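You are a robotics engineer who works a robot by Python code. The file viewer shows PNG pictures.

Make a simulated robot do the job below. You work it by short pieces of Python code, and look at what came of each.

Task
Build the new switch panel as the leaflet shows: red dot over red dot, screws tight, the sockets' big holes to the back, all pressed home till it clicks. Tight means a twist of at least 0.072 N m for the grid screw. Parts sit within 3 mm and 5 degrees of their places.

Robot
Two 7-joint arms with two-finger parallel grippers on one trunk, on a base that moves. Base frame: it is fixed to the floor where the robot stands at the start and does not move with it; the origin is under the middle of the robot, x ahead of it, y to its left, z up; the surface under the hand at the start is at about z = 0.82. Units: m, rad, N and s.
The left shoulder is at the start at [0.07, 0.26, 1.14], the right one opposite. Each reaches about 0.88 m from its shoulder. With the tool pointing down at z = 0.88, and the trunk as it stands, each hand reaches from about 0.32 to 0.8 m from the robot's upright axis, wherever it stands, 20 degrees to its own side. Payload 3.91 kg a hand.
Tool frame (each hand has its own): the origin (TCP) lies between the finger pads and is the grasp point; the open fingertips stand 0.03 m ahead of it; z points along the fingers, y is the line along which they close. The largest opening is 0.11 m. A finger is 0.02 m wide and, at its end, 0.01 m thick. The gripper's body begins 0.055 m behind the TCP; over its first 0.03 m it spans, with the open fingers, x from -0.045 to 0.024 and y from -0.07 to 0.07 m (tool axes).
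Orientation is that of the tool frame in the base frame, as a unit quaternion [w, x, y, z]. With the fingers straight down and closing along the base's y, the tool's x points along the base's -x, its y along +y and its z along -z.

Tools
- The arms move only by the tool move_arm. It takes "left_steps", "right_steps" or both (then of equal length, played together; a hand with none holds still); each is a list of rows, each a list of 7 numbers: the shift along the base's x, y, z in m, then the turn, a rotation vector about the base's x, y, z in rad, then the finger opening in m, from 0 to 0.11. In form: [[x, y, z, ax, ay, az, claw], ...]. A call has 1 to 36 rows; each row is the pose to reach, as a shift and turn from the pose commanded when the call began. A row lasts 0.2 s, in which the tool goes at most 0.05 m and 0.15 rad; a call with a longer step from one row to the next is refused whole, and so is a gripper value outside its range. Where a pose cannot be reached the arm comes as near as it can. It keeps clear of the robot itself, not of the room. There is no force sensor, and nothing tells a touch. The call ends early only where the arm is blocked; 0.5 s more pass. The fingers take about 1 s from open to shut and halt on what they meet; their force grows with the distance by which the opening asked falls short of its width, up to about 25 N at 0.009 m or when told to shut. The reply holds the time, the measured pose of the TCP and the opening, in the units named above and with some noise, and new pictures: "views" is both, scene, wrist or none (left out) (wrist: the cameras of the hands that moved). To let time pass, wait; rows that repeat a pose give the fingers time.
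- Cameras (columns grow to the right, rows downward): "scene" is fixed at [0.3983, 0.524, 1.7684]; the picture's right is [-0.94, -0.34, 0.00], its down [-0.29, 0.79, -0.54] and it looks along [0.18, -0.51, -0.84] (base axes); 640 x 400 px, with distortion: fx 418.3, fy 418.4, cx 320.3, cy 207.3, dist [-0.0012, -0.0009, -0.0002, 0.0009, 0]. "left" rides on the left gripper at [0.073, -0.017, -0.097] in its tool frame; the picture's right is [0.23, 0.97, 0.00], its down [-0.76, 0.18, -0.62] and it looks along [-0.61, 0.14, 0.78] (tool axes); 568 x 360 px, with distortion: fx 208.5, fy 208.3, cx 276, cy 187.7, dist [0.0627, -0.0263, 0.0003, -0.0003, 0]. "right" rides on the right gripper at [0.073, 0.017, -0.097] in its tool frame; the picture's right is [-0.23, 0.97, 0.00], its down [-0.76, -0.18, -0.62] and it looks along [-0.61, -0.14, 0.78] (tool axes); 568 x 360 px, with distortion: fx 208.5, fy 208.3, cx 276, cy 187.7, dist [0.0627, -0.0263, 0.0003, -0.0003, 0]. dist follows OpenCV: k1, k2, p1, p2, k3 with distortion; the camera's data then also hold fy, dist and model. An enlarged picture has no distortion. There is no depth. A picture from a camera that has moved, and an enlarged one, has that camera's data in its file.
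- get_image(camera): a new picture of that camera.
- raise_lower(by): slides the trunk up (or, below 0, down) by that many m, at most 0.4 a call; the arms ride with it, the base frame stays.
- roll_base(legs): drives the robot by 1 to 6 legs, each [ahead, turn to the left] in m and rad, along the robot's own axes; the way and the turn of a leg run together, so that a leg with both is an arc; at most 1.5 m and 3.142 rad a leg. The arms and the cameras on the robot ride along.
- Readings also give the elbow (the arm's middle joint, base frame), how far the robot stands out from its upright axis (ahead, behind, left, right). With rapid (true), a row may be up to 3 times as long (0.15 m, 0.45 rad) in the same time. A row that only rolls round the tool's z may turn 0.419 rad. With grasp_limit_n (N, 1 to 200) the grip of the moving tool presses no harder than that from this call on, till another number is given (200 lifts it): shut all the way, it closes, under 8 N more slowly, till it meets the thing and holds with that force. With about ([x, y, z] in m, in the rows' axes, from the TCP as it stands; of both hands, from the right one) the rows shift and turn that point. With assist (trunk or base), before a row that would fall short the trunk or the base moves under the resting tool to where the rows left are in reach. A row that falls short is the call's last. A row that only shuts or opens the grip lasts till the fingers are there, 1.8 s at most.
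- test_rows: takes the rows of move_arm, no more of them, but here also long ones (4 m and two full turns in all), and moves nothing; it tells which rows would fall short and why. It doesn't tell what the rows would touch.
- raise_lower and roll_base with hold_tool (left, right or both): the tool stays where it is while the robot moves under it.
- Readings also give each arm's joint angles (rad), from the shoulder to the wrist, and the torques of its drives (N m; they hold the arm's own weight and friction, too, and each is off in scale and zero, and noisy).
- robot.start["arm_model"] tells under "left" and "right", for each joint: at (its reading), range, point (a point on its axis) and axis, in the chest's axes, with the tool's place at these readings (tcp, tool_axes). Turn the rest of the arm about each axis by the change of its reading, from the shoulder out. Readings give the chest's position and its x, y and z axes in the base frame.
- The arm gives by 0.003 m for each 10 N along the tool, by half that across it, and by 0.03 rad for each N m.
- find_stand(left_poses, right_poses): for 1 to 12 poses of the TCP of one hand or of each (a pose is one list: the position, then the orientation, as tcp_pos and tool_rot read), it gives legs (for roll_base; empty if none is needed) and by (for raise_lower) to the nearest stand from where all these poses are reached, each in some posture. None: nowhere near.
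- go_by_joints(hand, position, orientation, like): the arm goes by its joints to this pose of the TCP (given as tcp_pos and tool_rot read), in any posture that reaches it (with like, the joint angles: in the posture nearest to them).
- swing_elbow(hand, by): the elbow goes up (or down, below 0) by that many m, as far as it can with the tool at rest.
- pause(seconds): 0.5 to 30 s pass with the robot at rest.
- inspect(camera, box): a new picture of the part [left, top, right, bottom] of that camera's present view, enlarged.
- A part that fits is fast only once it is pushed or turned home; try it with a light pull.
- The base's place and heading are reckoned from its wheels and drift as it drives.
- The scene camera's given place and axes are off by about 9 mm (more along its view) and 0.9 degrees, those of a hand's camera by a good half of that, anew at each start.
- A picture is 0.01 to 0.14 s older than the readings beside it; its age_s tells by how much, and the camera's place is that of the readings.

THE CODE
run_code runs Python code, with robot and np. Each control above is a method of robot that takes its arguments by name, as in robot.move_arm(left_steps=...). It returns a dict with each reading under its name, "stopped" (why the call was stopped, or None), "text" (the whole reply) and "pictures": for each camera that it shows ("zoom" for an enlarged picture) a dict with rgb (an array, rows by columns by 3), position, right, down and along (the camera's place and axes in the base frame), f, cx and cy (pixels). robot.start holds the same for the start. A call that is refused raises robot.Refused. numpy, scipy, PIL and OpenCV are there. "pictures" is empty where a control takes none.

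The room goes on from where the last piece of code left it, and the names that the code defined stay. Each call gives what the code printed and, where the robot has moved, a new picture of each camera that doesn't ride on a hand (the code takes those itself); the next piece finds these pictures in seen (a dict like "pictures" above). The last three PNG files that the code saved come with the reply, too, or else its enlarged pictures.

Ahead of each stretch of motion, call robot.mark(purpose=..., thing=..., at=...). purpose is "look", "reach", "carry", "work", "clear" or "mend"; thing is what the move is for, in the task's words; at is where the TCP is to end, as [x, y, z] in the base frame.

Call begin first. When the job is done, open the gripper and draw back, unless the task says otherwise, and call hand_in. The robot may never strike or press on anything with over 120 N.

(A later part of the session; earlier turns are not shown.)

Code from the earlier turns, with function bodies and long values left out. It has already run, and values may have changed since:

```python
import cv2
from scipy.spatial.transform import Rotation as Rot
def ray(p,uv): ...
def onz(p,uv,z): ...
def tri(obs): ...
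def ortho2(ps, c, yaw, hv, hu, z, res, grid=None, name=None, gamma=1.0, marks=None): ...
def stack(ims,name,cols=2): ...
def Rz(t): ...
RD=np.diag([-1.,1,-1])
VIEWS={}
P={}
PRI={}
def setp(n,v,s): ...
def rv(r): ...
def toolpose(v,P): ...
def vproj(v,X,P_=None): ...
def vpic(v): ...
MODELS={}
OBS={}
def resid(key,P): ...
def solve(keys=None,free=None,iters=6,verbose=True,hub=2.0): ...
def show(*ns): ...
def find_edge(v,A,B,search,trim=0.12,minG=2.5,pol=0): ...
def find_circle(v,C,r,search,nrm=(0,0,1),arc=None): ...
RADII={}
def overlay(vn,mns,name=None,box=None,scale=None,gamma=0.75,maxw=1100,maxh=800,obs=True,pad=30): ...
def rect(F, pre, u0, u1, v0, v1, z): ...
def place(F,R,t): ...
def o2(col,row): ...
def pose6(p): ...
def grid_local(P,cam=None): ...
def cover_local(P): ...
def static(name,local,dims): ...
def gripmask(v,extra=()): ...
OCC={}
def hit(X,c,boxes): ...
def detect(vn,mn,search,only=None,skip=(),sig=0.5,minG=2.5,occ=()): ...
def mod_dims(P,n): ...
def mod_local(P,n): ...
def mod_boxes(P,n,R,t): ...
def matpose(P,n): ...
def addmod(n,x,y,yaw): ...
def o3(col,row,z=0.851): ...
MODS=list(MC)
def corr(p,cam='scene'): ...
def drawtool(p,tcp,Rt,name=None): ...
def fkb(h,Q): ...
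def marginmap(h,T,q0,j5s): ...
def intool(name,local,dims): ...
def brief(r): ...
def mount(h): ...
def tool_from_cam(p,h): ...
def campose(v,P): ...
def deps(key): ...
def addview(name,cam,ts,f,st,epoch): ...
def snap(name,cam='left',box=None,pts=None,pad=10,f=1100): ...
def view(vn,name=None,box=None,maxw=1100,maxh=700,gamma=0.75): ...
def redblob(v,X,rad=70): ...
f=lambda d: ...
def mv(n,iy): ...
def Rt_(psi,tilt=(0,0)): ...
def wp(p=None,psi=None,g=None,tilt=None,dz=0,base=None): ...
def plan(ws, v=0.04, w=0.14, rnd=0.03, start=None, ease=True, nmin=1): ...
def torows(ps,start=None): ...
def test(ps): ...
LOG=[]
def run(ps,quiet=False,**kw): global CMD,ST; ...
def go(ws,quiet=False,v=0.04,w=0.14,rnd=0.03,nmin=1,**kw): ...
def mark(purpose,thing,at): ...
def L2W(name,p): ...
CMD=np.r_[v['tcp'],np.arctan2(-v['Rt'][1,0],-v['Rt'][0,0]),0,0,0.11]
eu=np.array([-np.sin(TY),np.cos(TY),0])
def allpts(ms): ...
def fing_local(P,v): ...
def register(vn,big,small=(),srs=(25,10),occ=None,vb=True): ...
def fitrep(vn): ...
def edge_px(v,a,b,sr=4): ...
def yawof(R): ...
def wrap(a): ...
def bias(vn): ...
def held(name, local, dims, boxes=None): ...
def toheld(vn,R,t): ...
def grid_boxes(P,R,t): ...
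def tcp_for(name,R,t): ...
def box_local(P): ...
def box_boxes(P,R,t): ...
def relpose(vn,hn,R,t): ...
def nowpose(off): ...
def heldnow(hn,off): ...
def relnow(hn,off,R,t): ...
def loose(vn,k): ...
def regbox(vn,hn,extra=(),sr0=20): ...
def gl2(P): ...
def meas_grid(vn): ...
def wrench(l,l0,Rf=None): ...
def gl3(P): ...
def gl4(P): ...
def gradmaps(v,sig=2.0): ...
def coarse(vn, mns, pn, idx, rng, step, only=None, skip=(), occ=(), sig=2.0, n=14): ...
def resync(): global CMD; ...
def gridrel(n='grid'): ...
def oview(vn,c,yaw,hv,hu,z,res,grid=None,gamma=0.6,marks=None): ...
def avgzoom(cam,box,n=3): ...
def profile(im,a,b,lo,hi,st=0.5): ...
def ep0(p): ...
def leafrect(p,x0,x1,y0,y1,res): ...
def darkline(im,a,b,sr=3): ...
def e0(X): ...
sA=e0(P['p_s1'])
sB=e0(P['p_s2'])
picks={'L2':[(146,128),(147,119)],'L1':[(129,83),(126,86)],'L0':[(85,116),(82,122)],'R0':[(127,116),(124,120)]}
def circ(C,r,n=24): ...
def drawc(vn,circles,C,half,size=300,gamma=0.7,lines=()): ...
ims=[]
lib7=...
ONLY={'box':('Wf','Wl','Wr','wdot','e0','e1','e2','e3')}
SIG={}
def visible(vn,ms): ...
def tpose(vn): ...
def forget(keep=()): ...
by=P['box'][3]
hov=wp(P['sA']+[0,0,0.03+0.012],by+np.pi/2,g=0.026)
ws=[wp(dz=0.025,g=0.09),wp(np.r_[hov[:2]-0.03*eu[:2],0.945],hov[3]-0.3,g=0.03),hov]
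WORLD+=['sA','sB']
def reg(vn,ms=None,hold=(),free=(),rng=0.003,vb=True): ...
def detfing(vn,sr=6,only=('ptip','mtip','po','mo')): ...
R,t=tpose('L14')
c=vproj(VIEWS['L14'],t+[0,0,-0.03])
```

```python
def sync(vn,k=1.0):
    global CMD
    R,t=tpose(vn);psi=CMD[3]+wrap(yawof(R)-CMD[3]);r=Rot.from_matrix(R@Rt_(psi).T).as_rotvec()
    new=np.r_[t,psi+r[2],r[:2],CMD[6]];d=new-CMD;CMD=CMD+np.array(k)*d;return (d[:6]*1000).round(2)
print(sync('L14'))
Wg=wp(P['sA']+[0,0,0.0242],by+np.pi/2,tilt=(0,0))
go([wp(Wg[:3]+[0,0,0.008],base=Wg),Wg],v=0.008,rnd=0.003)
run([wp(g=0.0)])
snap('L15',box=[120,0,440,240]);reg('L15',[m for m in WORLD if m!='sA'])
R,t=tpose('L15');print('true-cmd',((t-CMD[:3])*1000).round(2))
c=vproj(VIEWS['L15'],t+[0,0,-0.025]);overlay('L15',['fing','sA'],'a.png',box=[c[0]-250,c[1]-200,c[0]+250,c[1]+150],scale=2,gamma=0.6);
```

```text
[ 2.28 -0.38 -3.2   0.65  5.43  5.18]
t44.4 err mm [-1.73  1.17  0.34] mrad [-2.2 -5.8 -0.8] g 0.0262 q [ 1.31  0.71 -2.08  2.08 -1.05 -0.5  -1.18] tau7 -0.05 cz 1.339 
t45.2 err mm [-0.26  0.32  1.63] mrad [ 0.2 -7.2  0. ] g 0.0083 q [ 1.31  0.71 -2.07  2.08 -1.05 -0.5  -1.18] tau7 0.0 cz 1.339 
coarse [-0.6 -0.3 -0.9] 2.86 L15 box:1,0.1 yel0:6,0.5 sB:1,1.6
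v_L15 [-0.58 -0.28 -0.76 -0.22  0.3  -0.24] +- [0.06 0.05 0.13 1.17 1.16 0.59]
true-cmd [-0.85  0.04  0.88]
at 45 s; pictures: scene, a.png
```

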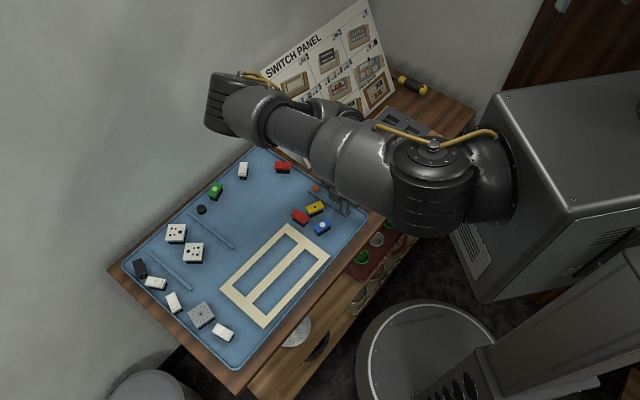

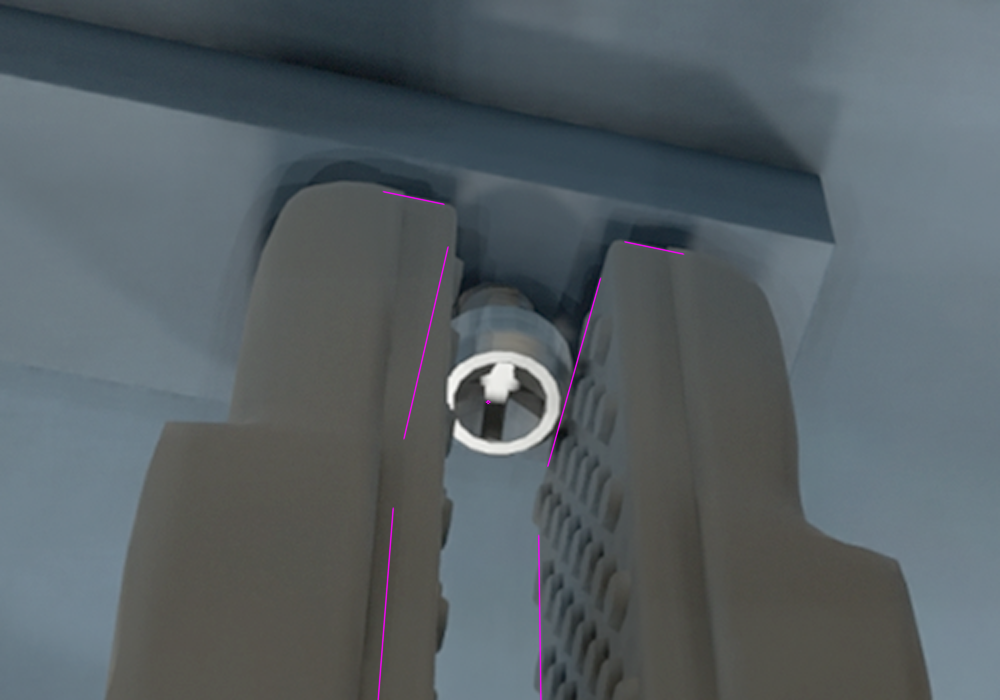

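```python
WORLD.remove('sA')
hL=L2W('box',[0,0.107,0]);zg=P['grid'][2]
hov=wp(np.r_[hL[:2],zg+0.03+0.014+0.006],by+np.radians(302),tilt=(0.001,0.003))
ws=[wp(dz=0.03),wp(np.r_[CMD[:2]-0.02*eu[:2],0.96],CMD[3]+1.0,tilt=hov[4:6]),wp(np.r_[hov[:2],0.962],hov[3],tilt=hov[4:6]),hov]
ps=plan(ws,v=0.02,w=0.145,rnd=0.012);print(len(ps),test(ps))
mark('carry','grid screw',hov[:3]-[0,0,0.012])
run(ps)
snap('L16')
overlay('L16',visible('L16',WORLD),'a.png',box=[0,0,3200,1500],obs=False);
R,t=tpose('L16');c=vproj(VIEWS['L16'],t+[0,0,-0.035]);overlay('L16',[],'b.png',box=[c[0]-200,c[1]-180,c[0]+200,c[1]+150],scale=2,gamma=0.6);
```

```text
29 left hand would fall short: row 24, 25, 26, 27, 28, 29 (row 24: joint 3, 7 at its end (1 is at the shoulder); short by 0.002 m and 0.942 rad; another posture of the arm reaches the last pose; with assist the robot looks for a place from which the rows are in reach)
t51.5 err mm [-1.3   0.36  0.88] mrad [ 0.4  3.2 -6.7] g 0.0083 q [ 1.44  0.5  -1.91  1.91 -1.22 -0.23  2.62] tau7 0.01 cz 1.343
at 52 s; pictures: scene, a.png, b.png
```

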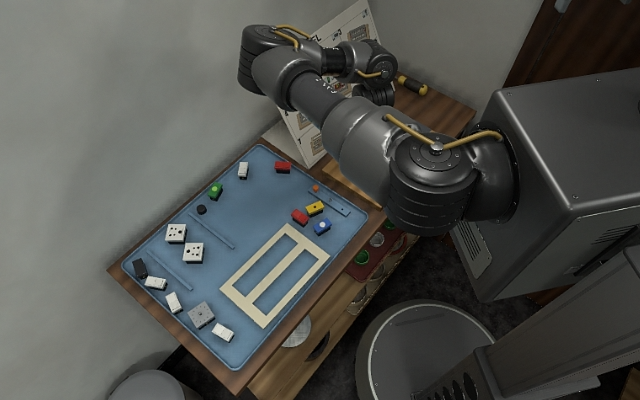

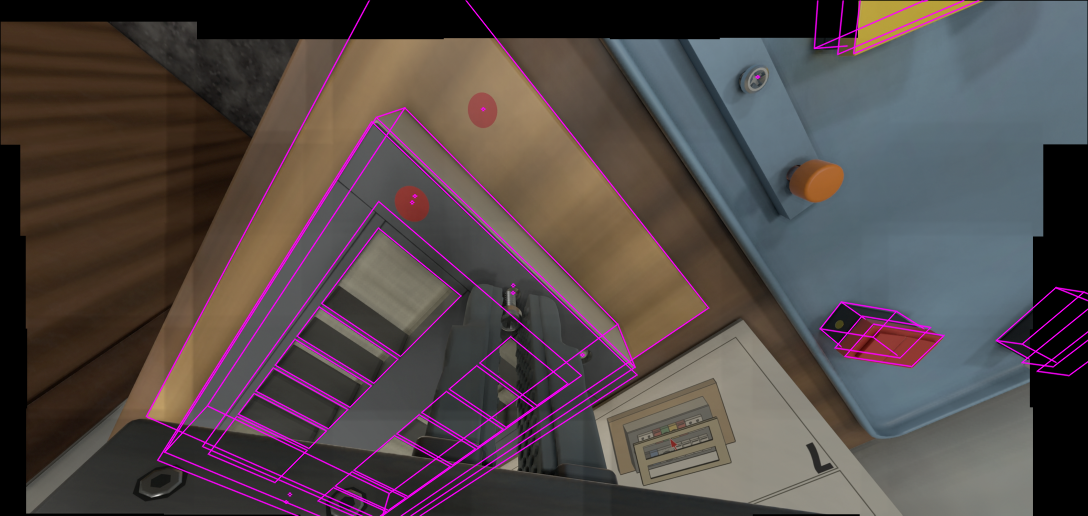

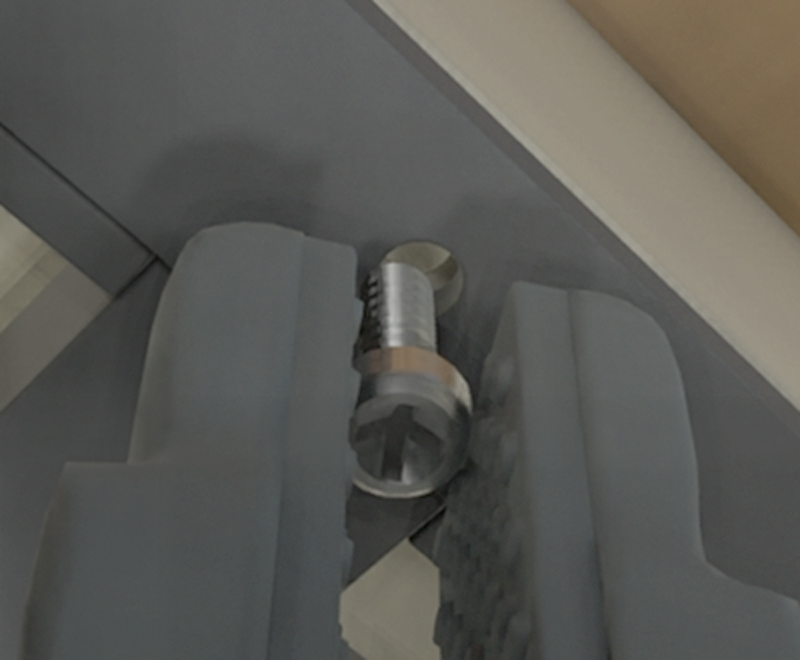

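```python
def torows(ps,start=None):
    c=CMD if start is None else start;R0=Rt_(c[3],c[4:6]);rows=[];prev=np.zeros(3)
    for p in ps:
        r=Rot.from_matrix(Rt_(p[3],p[4:6])@R0.T).as_rotvec();n=np.linalg.norm(r)
        if n>1e-6: r=min([r*(1+k*2*np.pi/n) for k in(-2,-1,0,1)],key=lambda x:np.linalg.norm(x-prev))
        prev=r;rows.append([float(x) for x in np.r_[p[:3]-c[:3],r,np.clip(p[6],0,0.11)]])
    return rows
ONLY['box']=('Wf','Wl','Wr','Wb','wdot','e0','e1','e2','e3','zl','zf')
reg('L16',[m for m in WORLD if m!='grid'])
print(coarse('L16','grid','grid',[0,1,2],[0.0015]*3,[0.00015]*3))
for sr in(4,2.5):
    detect('L16','grid',sr,sig=0.7,minG=1.5);solve([k for k in OBS if k[0]=='L16'],free=['grid','v_L16'],verbose=False)
solve(verbose=False);fitrep('L16');print(gridrel());show('c_left','v_L16','box')
def screw_axis(p): return rv([p[3],p[4],0])@np.array([0,0,-1.0])
def screw_draw(vn,C,ax,L=0.020,half=0.016,size=560,extra=()):
    e1=np.cross(ax,[0,1,0]);e1/=np.linalg.norm(e1);e2=np.cross(ax,e1);th=np.linspace(0,2*np.pi,33)[:,None]
    ring=lambda d,r:C+d*ax+r*(np.cos(th)*e1+np.sin(th)*e2)
    return drawc(vn,extra,C+ax*0.011,half,size,0.6,lines=[ring(0,0.00285),ring(0.0039,0.0045),ring(L,0.002),ring(L-0.0006,0.0025)])
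R,t=tpose('L16');U=R@RD
R15,t15=tpose('L15');sH=(R15@RD).T@(P['sA']-t15);print(sH*1000)
hG=L2W('grid',[0,0.107,0]);hB=L2W('box',[0,0.107,0])
stack([screw_draw('L16',U@[sH[0],0,sH[2]]+t,U@[0,0,-1.],extra=[(hG,0.003),(hB,0.0025)]),drawc('L16',[],U@[sH[0],0,sH[2]-0.011]+t,0.016,560,0.6)],'a.png')
```

```text
coarse [-0.   0.9 -0.9] 2.35 L16 box:6,1.1 wD0:2,0.8 redF0:10,1.1 yel0:2,0.8 sB:1,2.0
v_L16 [ 0.11  0.74 -0.58  0.03  1.66  0.17] +- [0.07 0.09 0.13 0.93 0.57 0.23]
(array([ 0.45,  0.15, -0.3 ]), np.float64(1.7017876962131386))
L16 box:6,0.9 wD0:2,0.8 redF0:10,0.9 yel0:2,0.5 sB:1,1.5 grid:17,0.7
(array([ 0.78, -0.53,  4.81]), array([-5.1,  2. ,  0.2]))
c_left [ 1.5  -0.6   8.36 -0.4  -2.47  3.94  0.19  0.52  0.12] +- [0.1  0.31 0.44 0.76 0.63 0.44 0.71 0.31 0.65]
v_L16 [ 0.14  0.61 -0.43  0.31  1.38  0.21] +- [0.2  0.23 0.22 0.97 0.71 0.48]
box [ 475.69 -260.72  883.25 -341.93    0.94   -2.13] +- [0.22 0.2  0.55 0.68 0.88 0.94]
[  0.1778  -0.6413 -25.0837]
at 52 s; pictures: a.png
```

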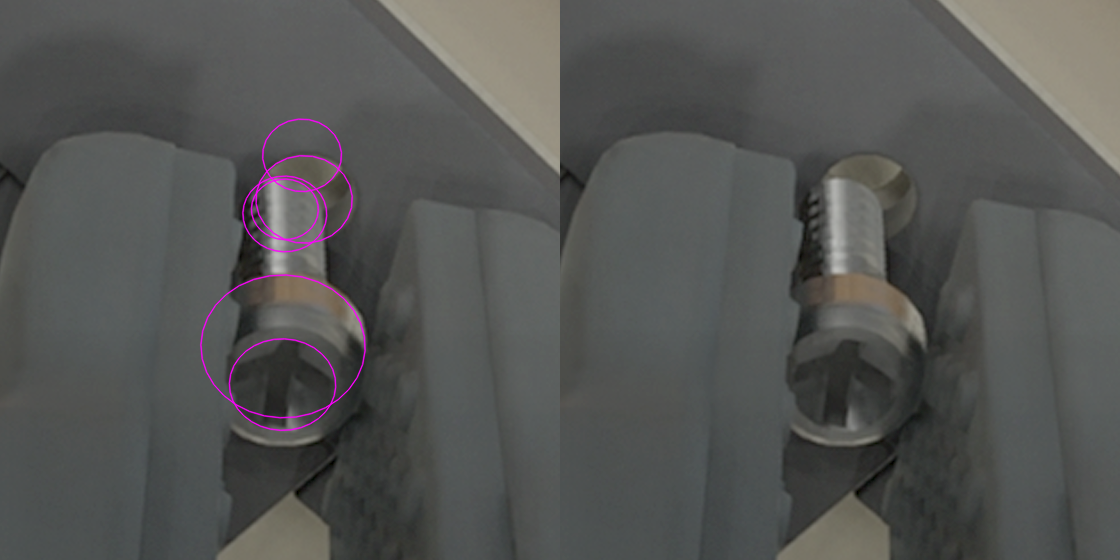

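```python
def arcfit(vn,C,r,a0,a1,search=5,n=24,pol=0):
    # centre of a partly seen level circle; angles in the picture, 0 = right, 90 = down
    v=VIEWS[vn];th=np.linspace(0,2*np.pi,180,endpoint=False);c0=vproj(v,C);pts=vproj(v,C+r*np.c_[np.cos(th),np.sin(th),0*th])
    tg=np.roll(pts,-1,0)-np.roll(pts,1,0);nr=np.stack([-tg[:,1],tg[:,0]],1);nr/=np.linalg.norm(nr,axis=1,keepdims=True);nr*=np.sign(((pts-c0)*nr).sum(1))[:,None]
    an=np.degrees(np.arctan2(*(pts-c0).T[::-1]));k=((an-a0)%360)<((a1-a0)%360 or 360);pts=pts[k];nr=nr[k]
    I=cv2.GaussianBlur(np.sqrt(v['rgb'][int(c0[1])-100:int(c0[1])+100,int(c0[0])-100:int(c0[0])+100].astype(np.float32)),(0,0),0.9);o=np.array([int(c0[0])-100,int(c0[1])-100])
    g=np.arange(-search,search+0.01,0.25);D=np.stack(np.meshgrid(g,g),-1).reshape(-1,2)
    f=lambda s:cv2.remap(I,*[(pts-o+s*nr)[None,:,i].astype(np.float32)+D[:,None,i].astype(np.float32) for i in(0,1)],cv2.INTER_LINEAR)
    d=f(1.0)-f(-1.0);sc=(np.sqrt(np.linalg.norm(d,axis=2))*((np.sign(d.sum(2))==pol) if pol else 1)).mean(1);b=sc.argmax()
    return c0+D[b],D[b],sc[b]/np.median(sc)
a=arcfit('L16',hG,0.003,-130,70,7);print(a);b=arcfit('L16',hB,0.0025,30,110,7,pol=1);print(b)
q=vpic('L16');HG=onz(q,a[0],hG[2]);HB=onz(q,b[0],hB[2]);Rb,tb=pose6(P['box'])
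print(Rb.T@(HG-tb)*1000,Rb.T@(HB-tb)*1000)
stack([drawc('L16',[(HG,0.003),(HB,0.0025)],hG,0.006,500,0.6),drawc('L16',[],hG,0.006,500,0.6)],'a.png')
print(list(OBS[('L16','grid')]),resid(('L16','grid'),P).round(1))
```

```text
(array([1492.3422,  855.3245]), array([1.25, 0.  ]), np.float32(1.635238))
(array([1483.1907,  830.894 ]), array([-7., -5.]), np.float32(2.6675014))
[  0.8799 106.5942   4.2701] [ -1.2629 106.8512   0.0024]
['of', 'ol', 'wF0f', 'wF0b', 'wF0r', 'wF0l', 'wF1f', 'wF1b', 'wF1r', 'wF1l', 'wF2f', 'wF2b', 'wF2r', 'wF2l', 'wF3f', 'wF3l', 'gdot'] [-1.9 -0.3 -1.6  0.5 -0.1  0.6 -1.  -1.  -0.2  0.1 -0.1  0.   1.3  3.4 -0.7  0.9  0.1 -0.4 -0.   0.7  0.2  3.3 -1.3 -0.2 -0.1 -0.8  0.2  0.2 -0.7  2.5  0.4
  0.5 -0.7 -0.1]
at 52 s; pictures: a.png
```

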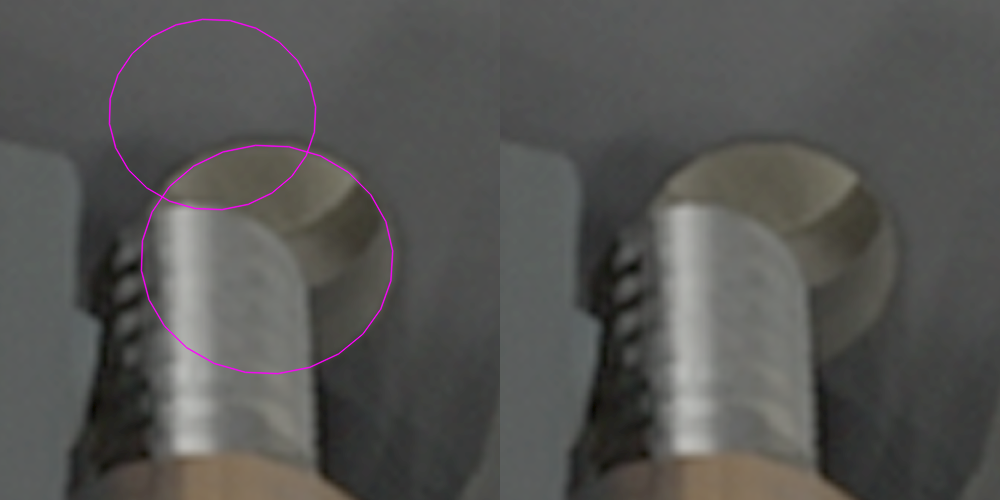

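```python
setp('gr',[0.0008,-0.0004,0.0053,0],[0.0006,0.0006,0.00012,0.004])
def gpose(P):
    R,t=pose6(P['box']);g=P['gr'];return R@Rz(g[3]),R@g[:3]+t
MODELS['grid']=(['box','gr','gd'],lambda P,v:place(grid_local(P),*gpose(P)));OCC['grid']=lambda P,v:grid_boxes(P,*gpose(P))
def G2W(p): R,t=gpose(P);return R@np.array(p,float)+t
PRI['box'][1][4:]=0.001
solve(verbose=False)
for sr in(3,2.5):
    detect('L16','grid',sr,sig=0.7,minG=1.5);OBS[('L16','grid')]['ghL']=(np.array([a[0]]),0.7);solve(verbose=False)
fitrep('L16');show('gr','box','v_L16','c_left');print(list(OBS[('L16','grid')]),resid(('L16','grid'),P).round(1));print(list(OBS[('L16','box')]),resid(('L16','box'),P).round(1))
R,t=tpose('L16');Rb,tb=pose6(P['box']);tipH=np.array([0.0002,0.0,-0.0451]);tip=R@RD@tipH+t
print('tip',Rb.T@(tip-tb)*1000,'grid hole',Rb.T@(G2W([0,0.107,0])-tb)*1000,'true-cmd',(t-CMD[:3])*1000,Rot.from_matrix(R@Rt_(CMD[3]).T).as_rotvec()*1000)
```

```text
L16 box:6,1.1 wD0:2,0.7 redF0:10,1.0 yel0:2,0.4 sB:1,1.9 grid:18,0.9
gr [ 0.73 -0.32  5.24  0.24] +- [0.09 0.1  0.11 0.67]
box [ 475.71 -260.72  883.16 -342.12    0.19   -0.75] +- [0.22 0.2  0.55 0.67 0.66 0.69]
v_L16 [ 0.16  0.6  -0.28  0.47  1.93  0.24] +- [0.19 0.23 0.2  0.87 0.65 0.48]
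c_left [ 1.51 -0.58  8.38 -0.21 -2.62  3.93  0.08  0.47  0.08] +- [0.1  0.31 0.44 0.76 0.63 0.44 0.7  0.31 0.65]
['of', 'ol', 'wF0f', 'wF0b', 'wF0r', 'wF0l', 'wF1f', 'wF1b', 'wF1r', 'wF1l', 'wF2f', 'wF2b', 'wF2r', 'wF2l', 'wF3f', 'wF3l', 'gdot', 'ghL'] [-1.9  0.7 -0.8  0.6 -0.   0.7 -1.8 -1.8 -0.3 -0.3 -0.1 -0.2  1.4  3.5 -1.3  0.3  0.3 -0.5 -0.1  0.4  0.4  3.4 -1.6 -0.6  0.4 -0.6  0.4  0.1 -0.6  2.5  0.9
  0.8 -0.9  0.1  0.2 -1.5]
['Wf', 'Wl', 'wdot', 'zl', 'e0', 'e3'] [ 0.7  3.5  1.1  0.3 -0.4 -1.1  0.8  0.6 -0.2 -0.4 -0.7 -0.8]
tip [ -1.6959 107.3234  10.4215] grid hole [  0.7085 106.6809   5.2394] true-cmd [-1.137   0.9579  0.6007] [ 1.9057  8.1404 -6.4852]
at 52 s; pictures: none, as the robot has not moved
```

```python
aim=tb+Rb@[0.00045,0.1068,0.0072]
go([wp(CMD[:3]+aim-tip)],v=0.002)
snap('L17',box=[100,0,470,240]);reg('L17');solve(verbose=False)
def tiprep(vn,y):
    R,t=tpose(vn);Rb,tb=pose6(P['box']);tip=R@RD@tipH+t
    print('tip',(Rb.T@(tip-tb)*1000).round(2),'grid hole',(Rb.T@(G2W([0,y,0])-tb)*1000).round(2),'true-cmd',((t-CMD[:3])*1000).round(2),(Rot.from_matrix(R@Rt_(CMD[3]).T).as_rotvec()*1000).round(1));return tip
tip=tiprep('L17',0.107);R,t=tpose('L17');U=R@RD;hG=G2W([0,0.107,0])
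stack([screw_draw('L17',U@(tipH+[0,0,0.02])+t,U@[0,0,-1.],extra=[(hG,0.003)],half=0.012,size=480),drawc('L17',[],U@(tipH+[0,0,0.009])+t,0.012,480,0.6)],'a.png')
```

```text
t52.6 err mm [-0.15  0.85  1.23] mrad [1.7 5.8 4.3] g 0.0083 q [ 1.43  0.5  -1.91  1.9  -1.22 -0.23  2.61] tau7 -0.05 cz 1.343 
coarse [-0.9  0.3 -0.6] 2.08 L17 box:6,0.8 grid:17,0.9 redF0:5,0.8 yel0:2,0.4 sB:1,1.1
v_L17 [-0.77  0.21 -0.71 -1.01  0.71 -1.84] +- [0.04 0.05 0.04 0.61 0.43 0.27]
tip [  0.56 106.92   7.15] grid hole [  0.73 106.62   5.25] true-cmd [-0.85  1.01  0.63] [2.2 9.5 2.4]
at 53 s; pictures: scene, a.png
```

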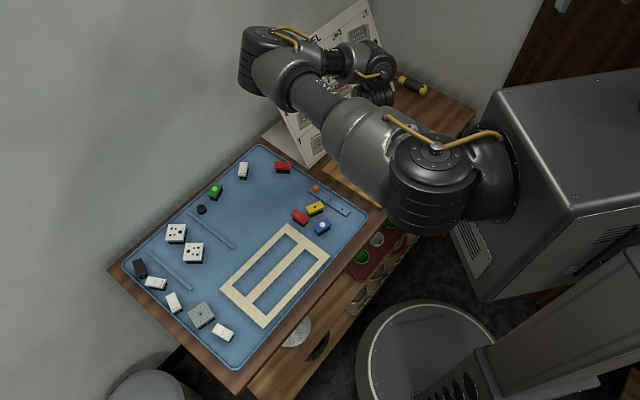

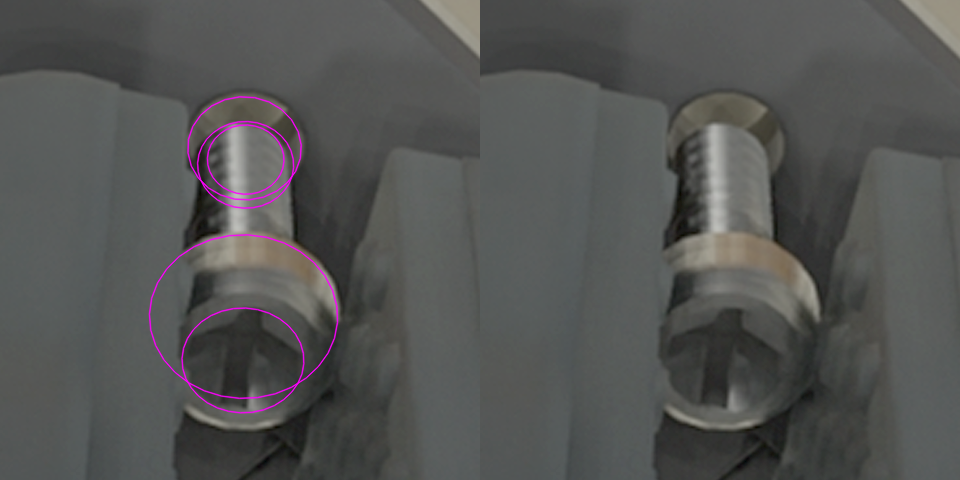

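```python
Rb,tb=pose6(P['box']);W17=CMD.copy();dl=Rb@[-0.00055,0.00008,0]
mark('work','grid screw',CMD[:3]-[0,0,0.018])
run([wp(dz=-0.002,base=W17),wp(W17[:3]+dl*0.3,dz=-0.004,base=W17),wp(W17[:3]+dl,dz=-0.006,base=W17),wp(W17[:3]+dl,dz=-0.008,base=W17),wp(W17[:3]+dl,dz=-0.0095,base=W17)])
print(wrench(LOG[-1],LOG[-2]))
def look_screw(vn,y,draw=True,name='a.png',box=[100,0,470,240]):
    snap(vn,box=box);reg(vn,free=['gr']);tip=tiprep(vn,y);R,t=tpose(vn);U=R@RD
    if draw: stack([screw_draw(vn,U@(tipH+[0,0,0.02])+t,U@[0,0,-1.],extra=[(G2W([0,y,0]),0.003)],half=0.012,size=400),drawc(vn,[],U@(tipH+[0,0,0.009])+t,0.012,400,0.6)],name)
    return tip
for k in [k for k in OBS if k[1]=='grid']: del OBS[k]
tip=look_screw('L18',0.107)
```

```text
t54.1 err mm [-1.93 -0.08 -0.38] mrad [0.5 5.4 2.7] g 0.0083 q [ 1.41  0.5  -1.92  1.87 -1.2  -0.25  2.59] tau7 -0.06 cz 1.343 
(array([ 0.2, -0.1,  0.1]), array([0.02, 0.02, 0.01]))
coarse [1.2 1.2 0.9] 2.21 L18 box:6,1.5 grid:16,0.8 redF0:3,0.4 yel0:1,0.6 sB:1,1.5
v_L18 [ 1.36  0.95  0.59  0.72  0.59 -0.86] +- [0.07 0.07 0.09 0.76 0.59 0.32]
tip [  0.32 106.97  -2.77] grid hole [  0.73 106.67   5.27] true-cmd [-0.57  0.87  0.21] [2.3 9.  1.8]
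at 54 s; pictures: scene, a.png
```

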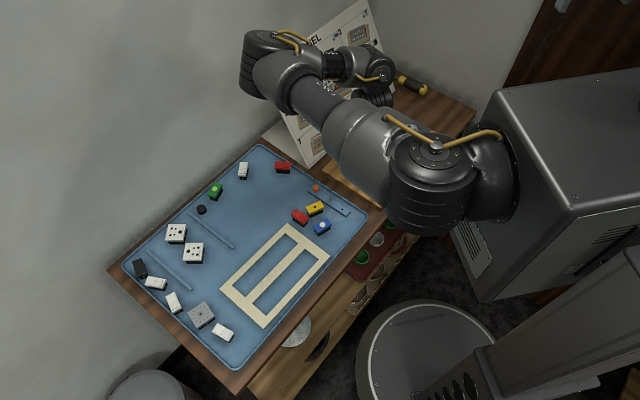

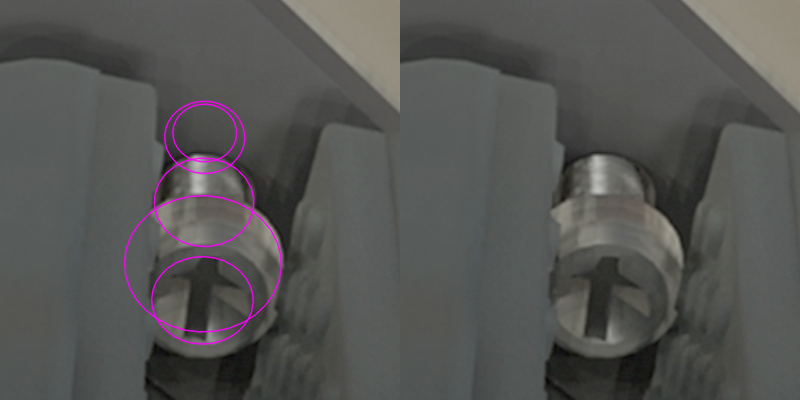

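```python
W18=CMD.copy();dl=Rb@[-0.0003,0,0]
run([wp(W18[:3]+dl,dz=-0.002,base=W18),wp(W18[:3]+dl,dz=-0.004,base=W18),wp(W18[:3]+dl,dz=-0.005,base=W18)])
print(wrench(LOG[-1],LOG[-2]))
tip=look_screw('L19',0.107)
```

```text
t55.1 err mm [-1.17 -0.29  1.05] mrad [0.7 4.2 2. ] g 0.0083 q [ 1.4   0.5  -1.92  1.86 -1.2  -0.25  2.58] tau7 -0.07 cz 1.343 
(array([-0.4, -1.9, -1.6]), array([ 0.56, -0.15,  0.  ]))
coarse [ 0.6  1.2 -0.6] 2.41 L19 box:6,1.1 grid:12,0.5 redF0:2,0.2 yel0:1,1.6 sB:1,1.9
v_L19 [ 0.52  1.08 -0.58  0.79  0.89 -0.56] +- [0.07 0.06 0.09 0.77 0.62 0.32]
tip [  0.01 106.89  -7.52] grid hole [  0.59 106.68   5.34] true-cmd [-0.65  0.79  0.47] [2.5 8.1 1.4]
at 55 s; pictures: scene, a.png
```

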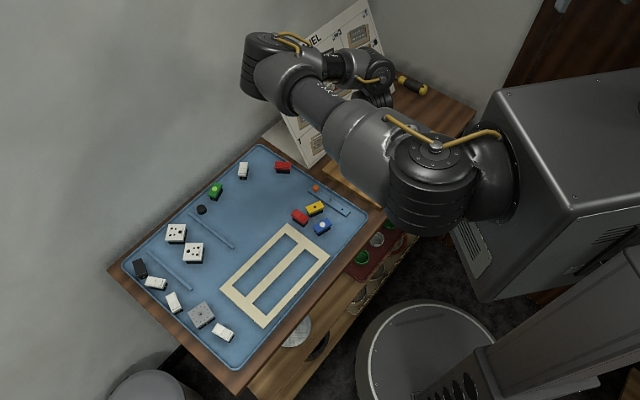

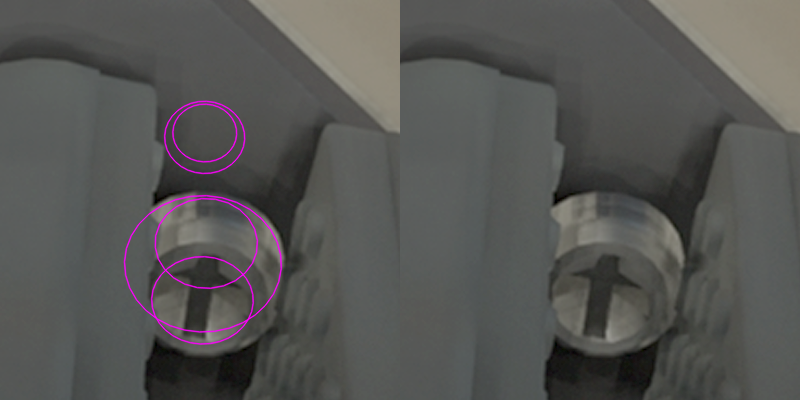

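```python
W19=CMD.copy()
run([wp(dz=-0.001,base=W19),wp(dz=-0.0016,base=W19)])
print(LOG[-1]['tau'],wrench(LOG[-1],LOG[-3]))
tip=look_screw('L20',0.107)
```

```text
t55.6 err mm [-1.15 -0.26  2.68] mrad [0.  4.8 1.7] g 0.0083 q [ 1.4   0.5  -1.92  1.86 -1.2  -0.26  2.58] tau7 -0.04 cz 1.343 
[14.62 -0.35  6.31 -0.97 -0.03  0.   -0.04] (array([-0.8,  0.1,  1.4]), array([ 0.07, -0.14, -0.02]))
coarse [ 0.6  1.2 -0.6] 2.43 L20 box:6,1.0 grid:13,0.9 redF0:2,0.4 yel0:1,1.4 sB:1,1.6
v_L20 [ 0.51  1.1  -0.63  0.62  0.95 -0.43] +- [0.07 0.06 0.09 0.77 0.61 0.34]
tip [ -0.01 106.89  -7.54] grid hole [  0.59 106.59   5.34] true-cmd [-0.64  0.83  2.05] [1.6 8.7 1.3]
at 56 s; pictures: scene, a.png
```

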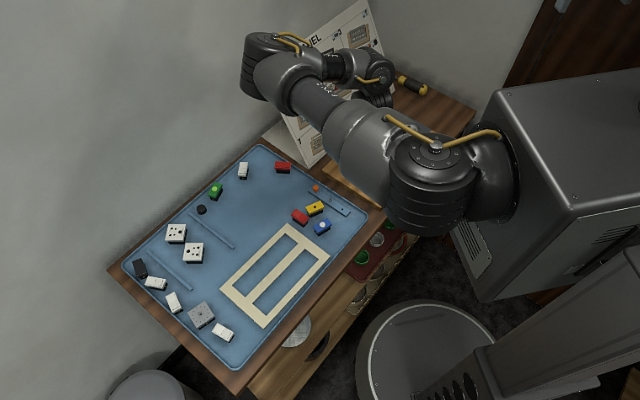

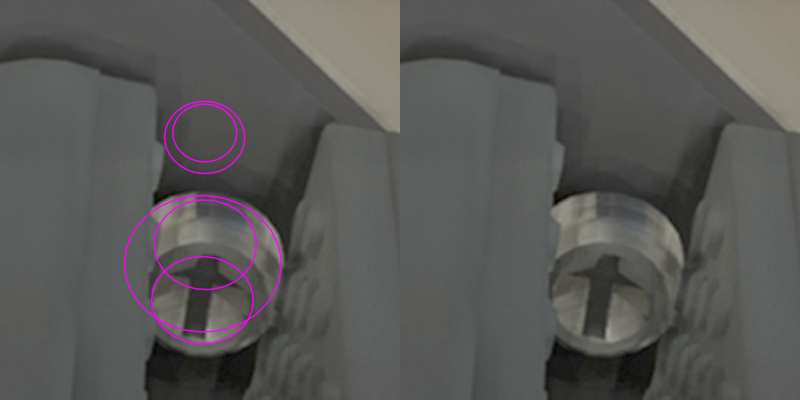

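```python
def rollps(d,base=None,mx=0.41):
    b=CMD if base is None else base
    n=max(1,int(np.ceil(abs(d)/mx+0.9)));w=np.ones(n)
    if n>2: w[0]=0.6;w[-1]=0.5
    return [wp(psi=b[3]+d*s,base=b) for s in np.cumsum(w)/w.sum()]
run(rollps(-5.45))
print(LOG[-1]['tau'])
tip=look_screw('L21',0.107,box=[60,0,500,240])
```

```text
t59.0 err mm [-0.57  0.63  1.56] mrad [-3.3 -3.2  1.2] g 0.0083 q [ 1.59  0.4  -2.24  1.9  -0.93 -0.18 -2.78] tau7 -0.04 cz 1.341 
[15.97 -2.21  6.25 -0.47  0.38  0.33 -0.04]
coarse [-0.3  0.3 -0.3] 2.51 L21 box:2,0.7 grid:27,0.6 redN0:10,0.9 yel0:11,0.6 blue0:4,0.4 sB:1,1.1
v_L21 [-0.47  0.2  -0.28  0.29 -0.18  0.48] +- [0.1  0.07 0.09 0.45 0.59 0.42]
tip [  0.16 106.87  -8.31] grid hole [  0.51 106.46   5.32] true-cmd [-1.03  0.83  1.28] [-2.1 -0.4  1.7]
at 59 s; pictures: scene, a.png
```

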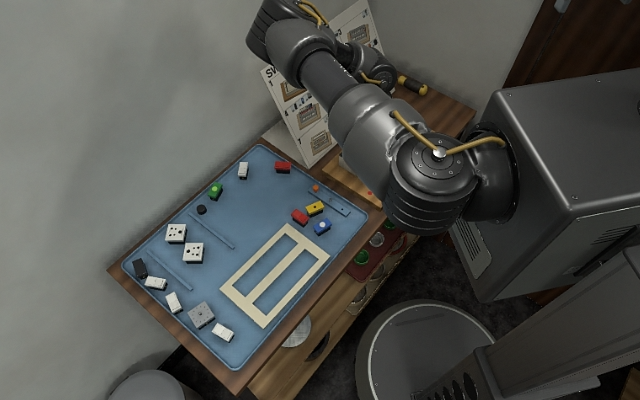

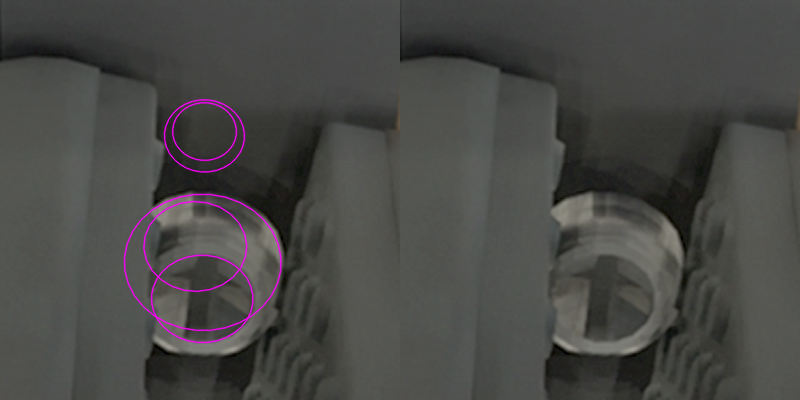

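```python
def stroke(back,fwd,dz=0.0,shift=(0,0,0),quiet=False):
    a=wp(CMD[:3]+shift,dz=dz);ps=([a] if dz or any(shift) else [])+[wp(g=0.017,base=a)];ps+=rollps(back,ps[-1]);ps+=[wp(g=0.0,base=ps[-1])];ps+=rollps(-fwd,ps[-1])
    return run(ps,quiet)
stroke(5.62,5.62,dz=0.001)
tip=look_screw('L22',0.107,box=[60,0,500,240],name='a.png')
```

```text
t67.1 err mm [-0.32  0.2  -0.09] mrad [-0.2  2.2 -4.9] g 0.0082 q [ 1.57  0.41 -2.21  1.89 -0.96 -0.18 -2.8 ] tau7 -0.08 cz 1.341 
coarse [-0.9  0.9  0.9] 2.35 L22 box:2,0.5 grid:27,0.5 redN0:10,0.9 yel0:11,0.6 blue0:4,0.5 sB:1,1.4
v_L22 [-0.75  0.69  0.63  1.44 -0.89 -0.95] +- [0.11 0.07 0.09 0.45 0.59 0.46]
tip [ -0.16 107.02  -8.04] grid hole [  0.62 106.51   5.31] true-cmd [-1.07  0.89  0.54] [ 2.2  4.3 -5.8]
at 67 s; pictures: scene, a.png
```

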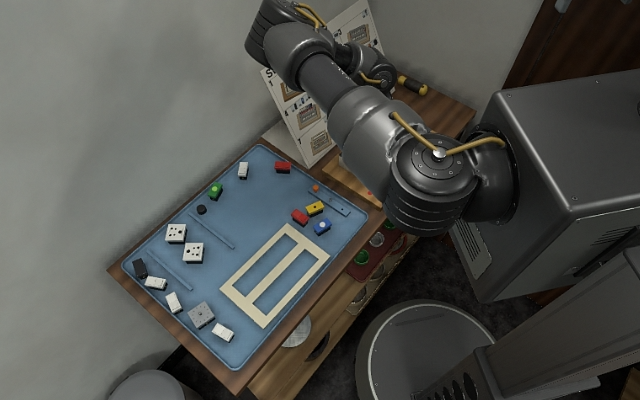

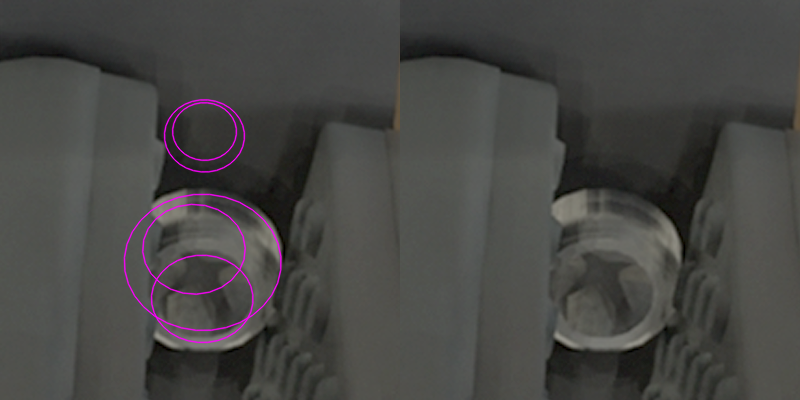

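```python
def headz(vn,y,z0):
    v=VIEWS[vn];Rb,tb=pose6(P['box']);C=tb+Rb@[0,y,z0]
    c,d,s=arcfit(vn,C,0.0037,20,160,8,pol=-1);q=vpic(vn);r=ray(q,c)
    A=np.c_[r,-Rb[:,2]];x=np.linalg.lstsq(A,tb+Rb@[0,y,0]-q['position'],rcond=None)[0];return round(x[1]*1000,2),d
for vn in('L20','L21','L22'): print(vn,headz(vn,0.107,0.0117))
stroke(5.62,5.62);print(LOG[-1]['tau'])
stroke(5.62,5.62);print(LOG[-1]['tau'])
tip=look_screw('L23',0.107,box=[60,0,500,240],name='a.png');print(headz('L23',0.107,0.0098))
```

```text
L20 (np.float64(12.74), array([3.25, 4.5 ]))
L21 (np.float64(12.22), array([-0.25,  2.25]))
L22 (np.float64(11.7), array([1., 0.]))
t75.2 err mm [-0.96  0.36  1.19] mrad [-1.9  1.6 -8.8] g 0.0082 q [ 1.6   0.4  -2.25  1.9  -0.92 -0.18 -2.79] tau7 -0.05 cz 1.339 
[15.84 -2.04  6.17  0.02  0.11  0.9  -0.05]
t83.1 err mm [-1.63 -0.07  1.59] mrad [-4.5 -0.5  1.3] g 0.0076 q [ 1.57  0.42 -2.2   1.9  -0.96 -0.19 -2.79] tau7 -0.05 cz 1.340 
[15.75 -1.56  5.57 -0.26 -0.16  0.5  -0.05]
coarse [ 0.9  1.2 -0.6] 2.59 L23 box:2,0.5 grid:29,0.5 redN0:9,0.9 yel0:11,0.6 blue0:4,0.4 sB:1,1.1
v_L23 [ 0.57  0.95 -0.58  0.39 -1.3   1.06] +- [0.09 0.07 0.09 0.43 0.57 0.41]
tip [  0.07 106.83  -7.57] grid hole [  0.47 106.42   5.34] true-cmd [-1.06  0.87  1.01] [-3.1  1.2  2.3]
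(np.float64(10.03), array([1.25, 1.  ]))
at 83 s; pictures: scene, a.png
```

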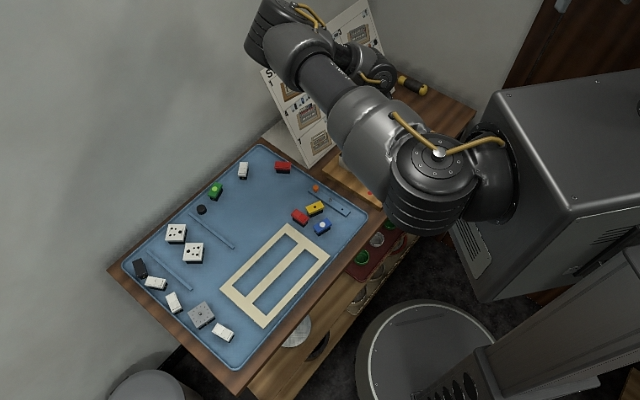

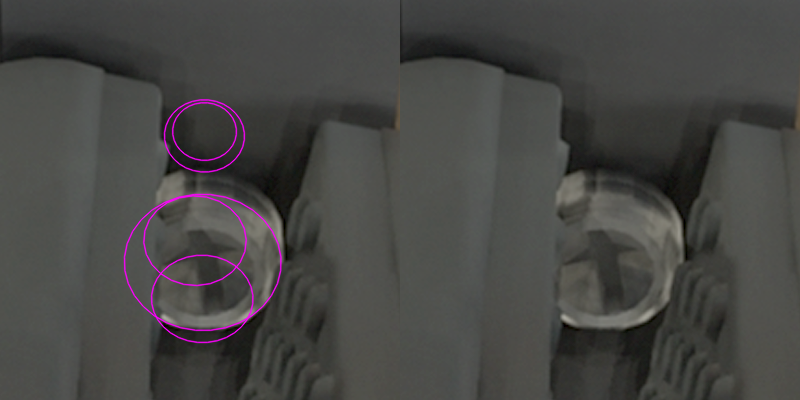

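```python
def crossang(vn,y,z):
    # angle of the recess cross in the box's axes, from its fourth harmonic
    Rb,tb=pose6(P['box']);C=tb+Rb@[0,y,z];v=VIEWS[vn]
    c,d,s=arcfit(vn,C,0.0037,20,160,8,pol=-1);C=onz(vpic(vn),c,C[2])
    im=ortho2(vpic(vn),C,P['box'][3],0.005,0.005,C[2],0.00004,gamma=0.6);return im
stroke(5.62,5.62,dz=-0.0007);print(LOG[-1]['tau'])
tip=look_screw('L24',0.107,box=[60,0,500,240],draw=False);print(headz('L24',0.107,0.0095))
stack([crossang(vn,0.107,z) for vn,z in(('L21',0.0122),('L22',0.0117),('L23',0.010),('L24',0.0095))],'a.png',4)
```

```text
t91.0 err mm [-0.87  0.81  1.83] mrad [-1.  -0.7  3.3] g 0.0075 q [ 1.58  0.4  -2.23  1.9  -0.93 -0.18 -2.78] tau7 -0.12 cz 1.341 
[16.49 -1.27  5.72 -0.94 -0.13 -0.07 -0.12]
coarse [ 0.3 -0.  -0.9] 2.35 L24 box:2,0.8 grid:28,0.5 redN0:10,0.9 yel0:11,0.5 blue0:4,0.4 sB:1,1.1
v_L24 [-0.31  0.11 -0.7  -0.64 -0.26  0.79] +- [0.1  0.07 0.09 0.45 0.57 0.42]
tip [ -0.13 106.92  -8.15] grid hole [ -0.03 106.16   5.3 ] true-cmd [-1.18  0.91  1.14] [-0.7  2.   4.1]
(np.float64(9.73), array([1.5, 1. ]))
at 91 s; pictures: scene, a.png
```

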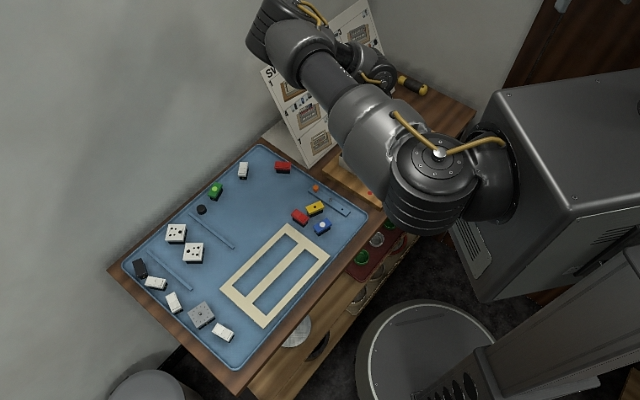

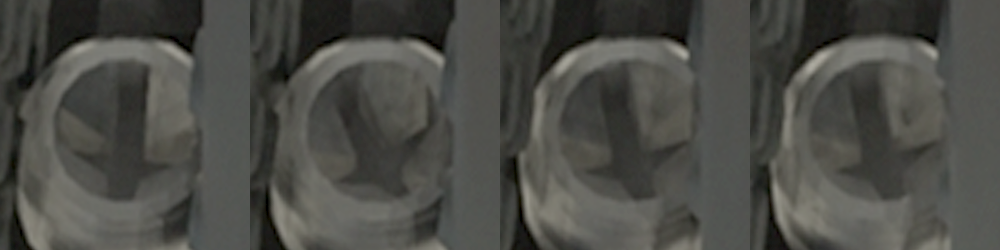

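```python
a=wp(dz=-0.0005);ps=[wp(g=0.017)]+rollps(1.1,wp(g=0.017));ps[-1][2]=a[2];ps[-1][2]=CMD[2]
ps+=[wp(dz=-0.0004,base=ps[-1])];ps+=[wp(g=0.0,base=ps[-1])];ps+=rollps(-0.45,ps[-1],0.2)
run(ps)
for i in range(3): run([wp(psi=CMD[3]-0.1),wp(psi=CMD[3]-0.2)])
tip=look_screw('L25',0.107,box=[60,0,500,240],draw=False);print(headz('L25',0.107,0.0095))
stack([crossang(vn,0.107,z) for vn,z in(('L23',0.010),('L24',0.0095),('L25',0.0095))],'a.png',4);show('gr')
```

```text
t94.8 err mm [-2.14  0.35  1.95] mrad [-2.5 -1.5 -0.5] g 0.0081 q [ 1.54  0.43 -2.16  1.89 -1.   -0.2  -2.15] tau7 -0.12 cz 1.340 
t95.6 err mm [-1.19  0.37  1.09] mrad [-2.5  0.9  2.1] g 0.0081 q [ 1.56  0.42 -2.19  1.89 -0.97 -0.19 -2.35] tau7 -0.09 cz 1.341 
t96.5 err mm [-1.61  0.76  1.4 ] mrad [1.5 2.2 2.6] g 0.0081 q [ 1.57  0.41 -2.21  1.89 -0.95 -0.18 -2.54] tau7 -0.09 cz 1.341 
t97.6 err mm [-0.27  0.74  1.28] mrad [ 1.4  2.1 -2.6] g 0.0078 q [ 1.58  0.41 -2.23  1.89 -0.93 -0.18 -2.74] tau7 0.01 cz 1.341 
coarse [-0.3 -0.3 -0.6] 2.53 L25 box:2,0.6 grid:29,0.4 redN0:11,0.7 yel0:11,0.5 blue0:6,0.9 sB:1,1.2
v_L25 [-0.39 -0.17 -0.56 -1.12 -0.45 -0.49] +- [0.1  0.07 0.09 0.44 0.54 0.43]
tip [  0.33 106.82  -8.96] grid hole [ -0.   106.14   5.29] true-cmd [-0.66  0.57  0.73] [ 1.3  4.6 -3.1]
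(np.float64(9.86), array([1. , 1.5]))
gr [-0.1  -0.86  5.29 -0.9 ] +- [0.13 0.08 0.11 0.53]
at 98 s; pictures: scene, a.png
```

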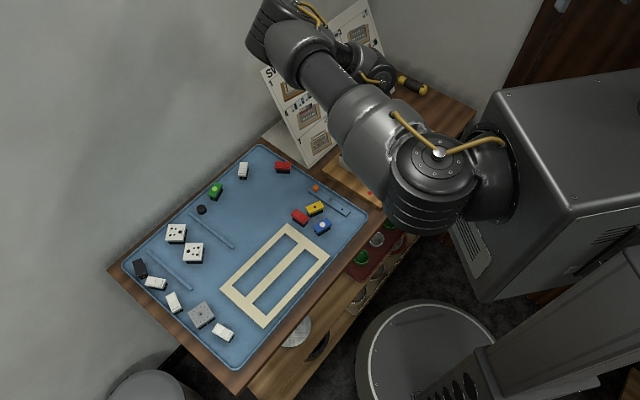

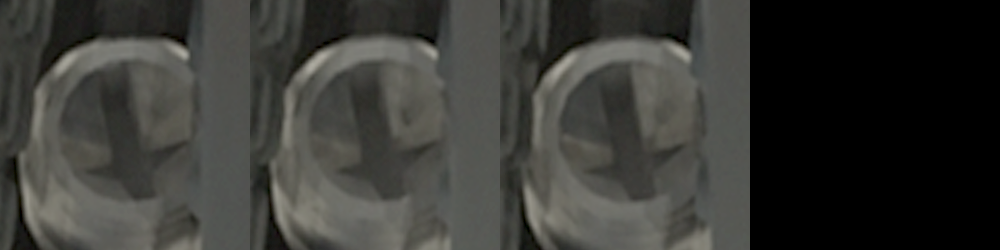

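```python
forget(keep=('S0','L0','L1','L2','L14','L16','L25'))
for k in [k for k in OBS if k[1]=='grid' and k[0]!='L25']: del OBS[k]
solve(verbose=False);show('c_left','box','gr','sB')
by=P['box'][3]
print('free-air true-cmd so far',[(tpose(vn)[1]-c)*1000 for vn,c in()])
BIAS=np.array([-0.0009,0.0009,0.0005])
hov=wp(P['sB']+[0,0,0.03+0.008]-BIAS,by+np.pi/2,g=0.024,tilt=(0,0.001))
mark('clear','grid screw',CMD[:3]+[0,0,0.03])
ps=[wp(g=0.024)]
ws=[wp(dz=0.025,g=0.024),wp(np.r_[hov[:2],0.94],hov[3],g=0.024,tilt=hov[4:6]),hov]
ps+=plan(ws,v=0.03,rnd=0.02,start=ps[-1])
mark('reach','grid screw',P['sB']+[0,0,0.024]);run(ps)
snap('L26',box=[60,0,500,240]);reg('L26',[m for m in WORLD if m!='grid'],free=['sB'])
R,t=tpose('L26');print('screw in tool',((R@RD).T@(P['sB']-t)*1000).round(2),'true-cmd',((t-CMD[:3])*1000).round(2),(Rot.from_matrix(R@Rt_(CMD[3]).T).as_rotvec()*1000).round(1))
c=vproj(VIEWS['L26'],t+[0,0,-0.03]);overlay('L26',['sB','yel0'],'a.png',box=[c[0]-300,c[1]-200,c[0]+400,c[1]+250],scale=1.1,gamma=0.6);
```

```text
c_left [ 1.63 -0.61  8.13 -0.11 -3.58  3.78 -0.12  0.13 -0.3 ] +- [0.09 0.31 0.43 0.64 0.56 0.43 0.64 0.28 0.59]
box [ 475.61 -260.94  883.65 -342.23    0.21   -0.98] +- [0.17 0.15 0.53 0.62 0.59 0.59]
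gr [-0.07 -0.87  5.26 -0.78] +- [0.14 0.1  0.11 0.58]
sB [568.22 -58.07 845.28] +- [0.15 0.14 0.53]
free-air true-cmd so far []
t101.7 err mm [-1.16 -0.79  2.03] mrad [ 1.5  0.  -3.6] g 0.0239 q [ 1.41  0.75 -2.14  2.01 -0.99 -0.38 -1.28] tau7 -0.05 cz 1.340 
coarse [-0.   0.9  0.3] 2.54 L26 box:1,0.1 yel0:4,1.0 sB:1,0.0
v_L26 [ 0.01  0.84  0.21  0.26 -0.02  0.32] +- [0.1  0.07 0.17 1.19 1.18 0.54]
screw in tool [  1.07   0.05 -40.77] true-cmd [-1.16  0.05  2.24] [ 1.8  1.  -3.2]
at 102 s; pictures: scene, a.png
```

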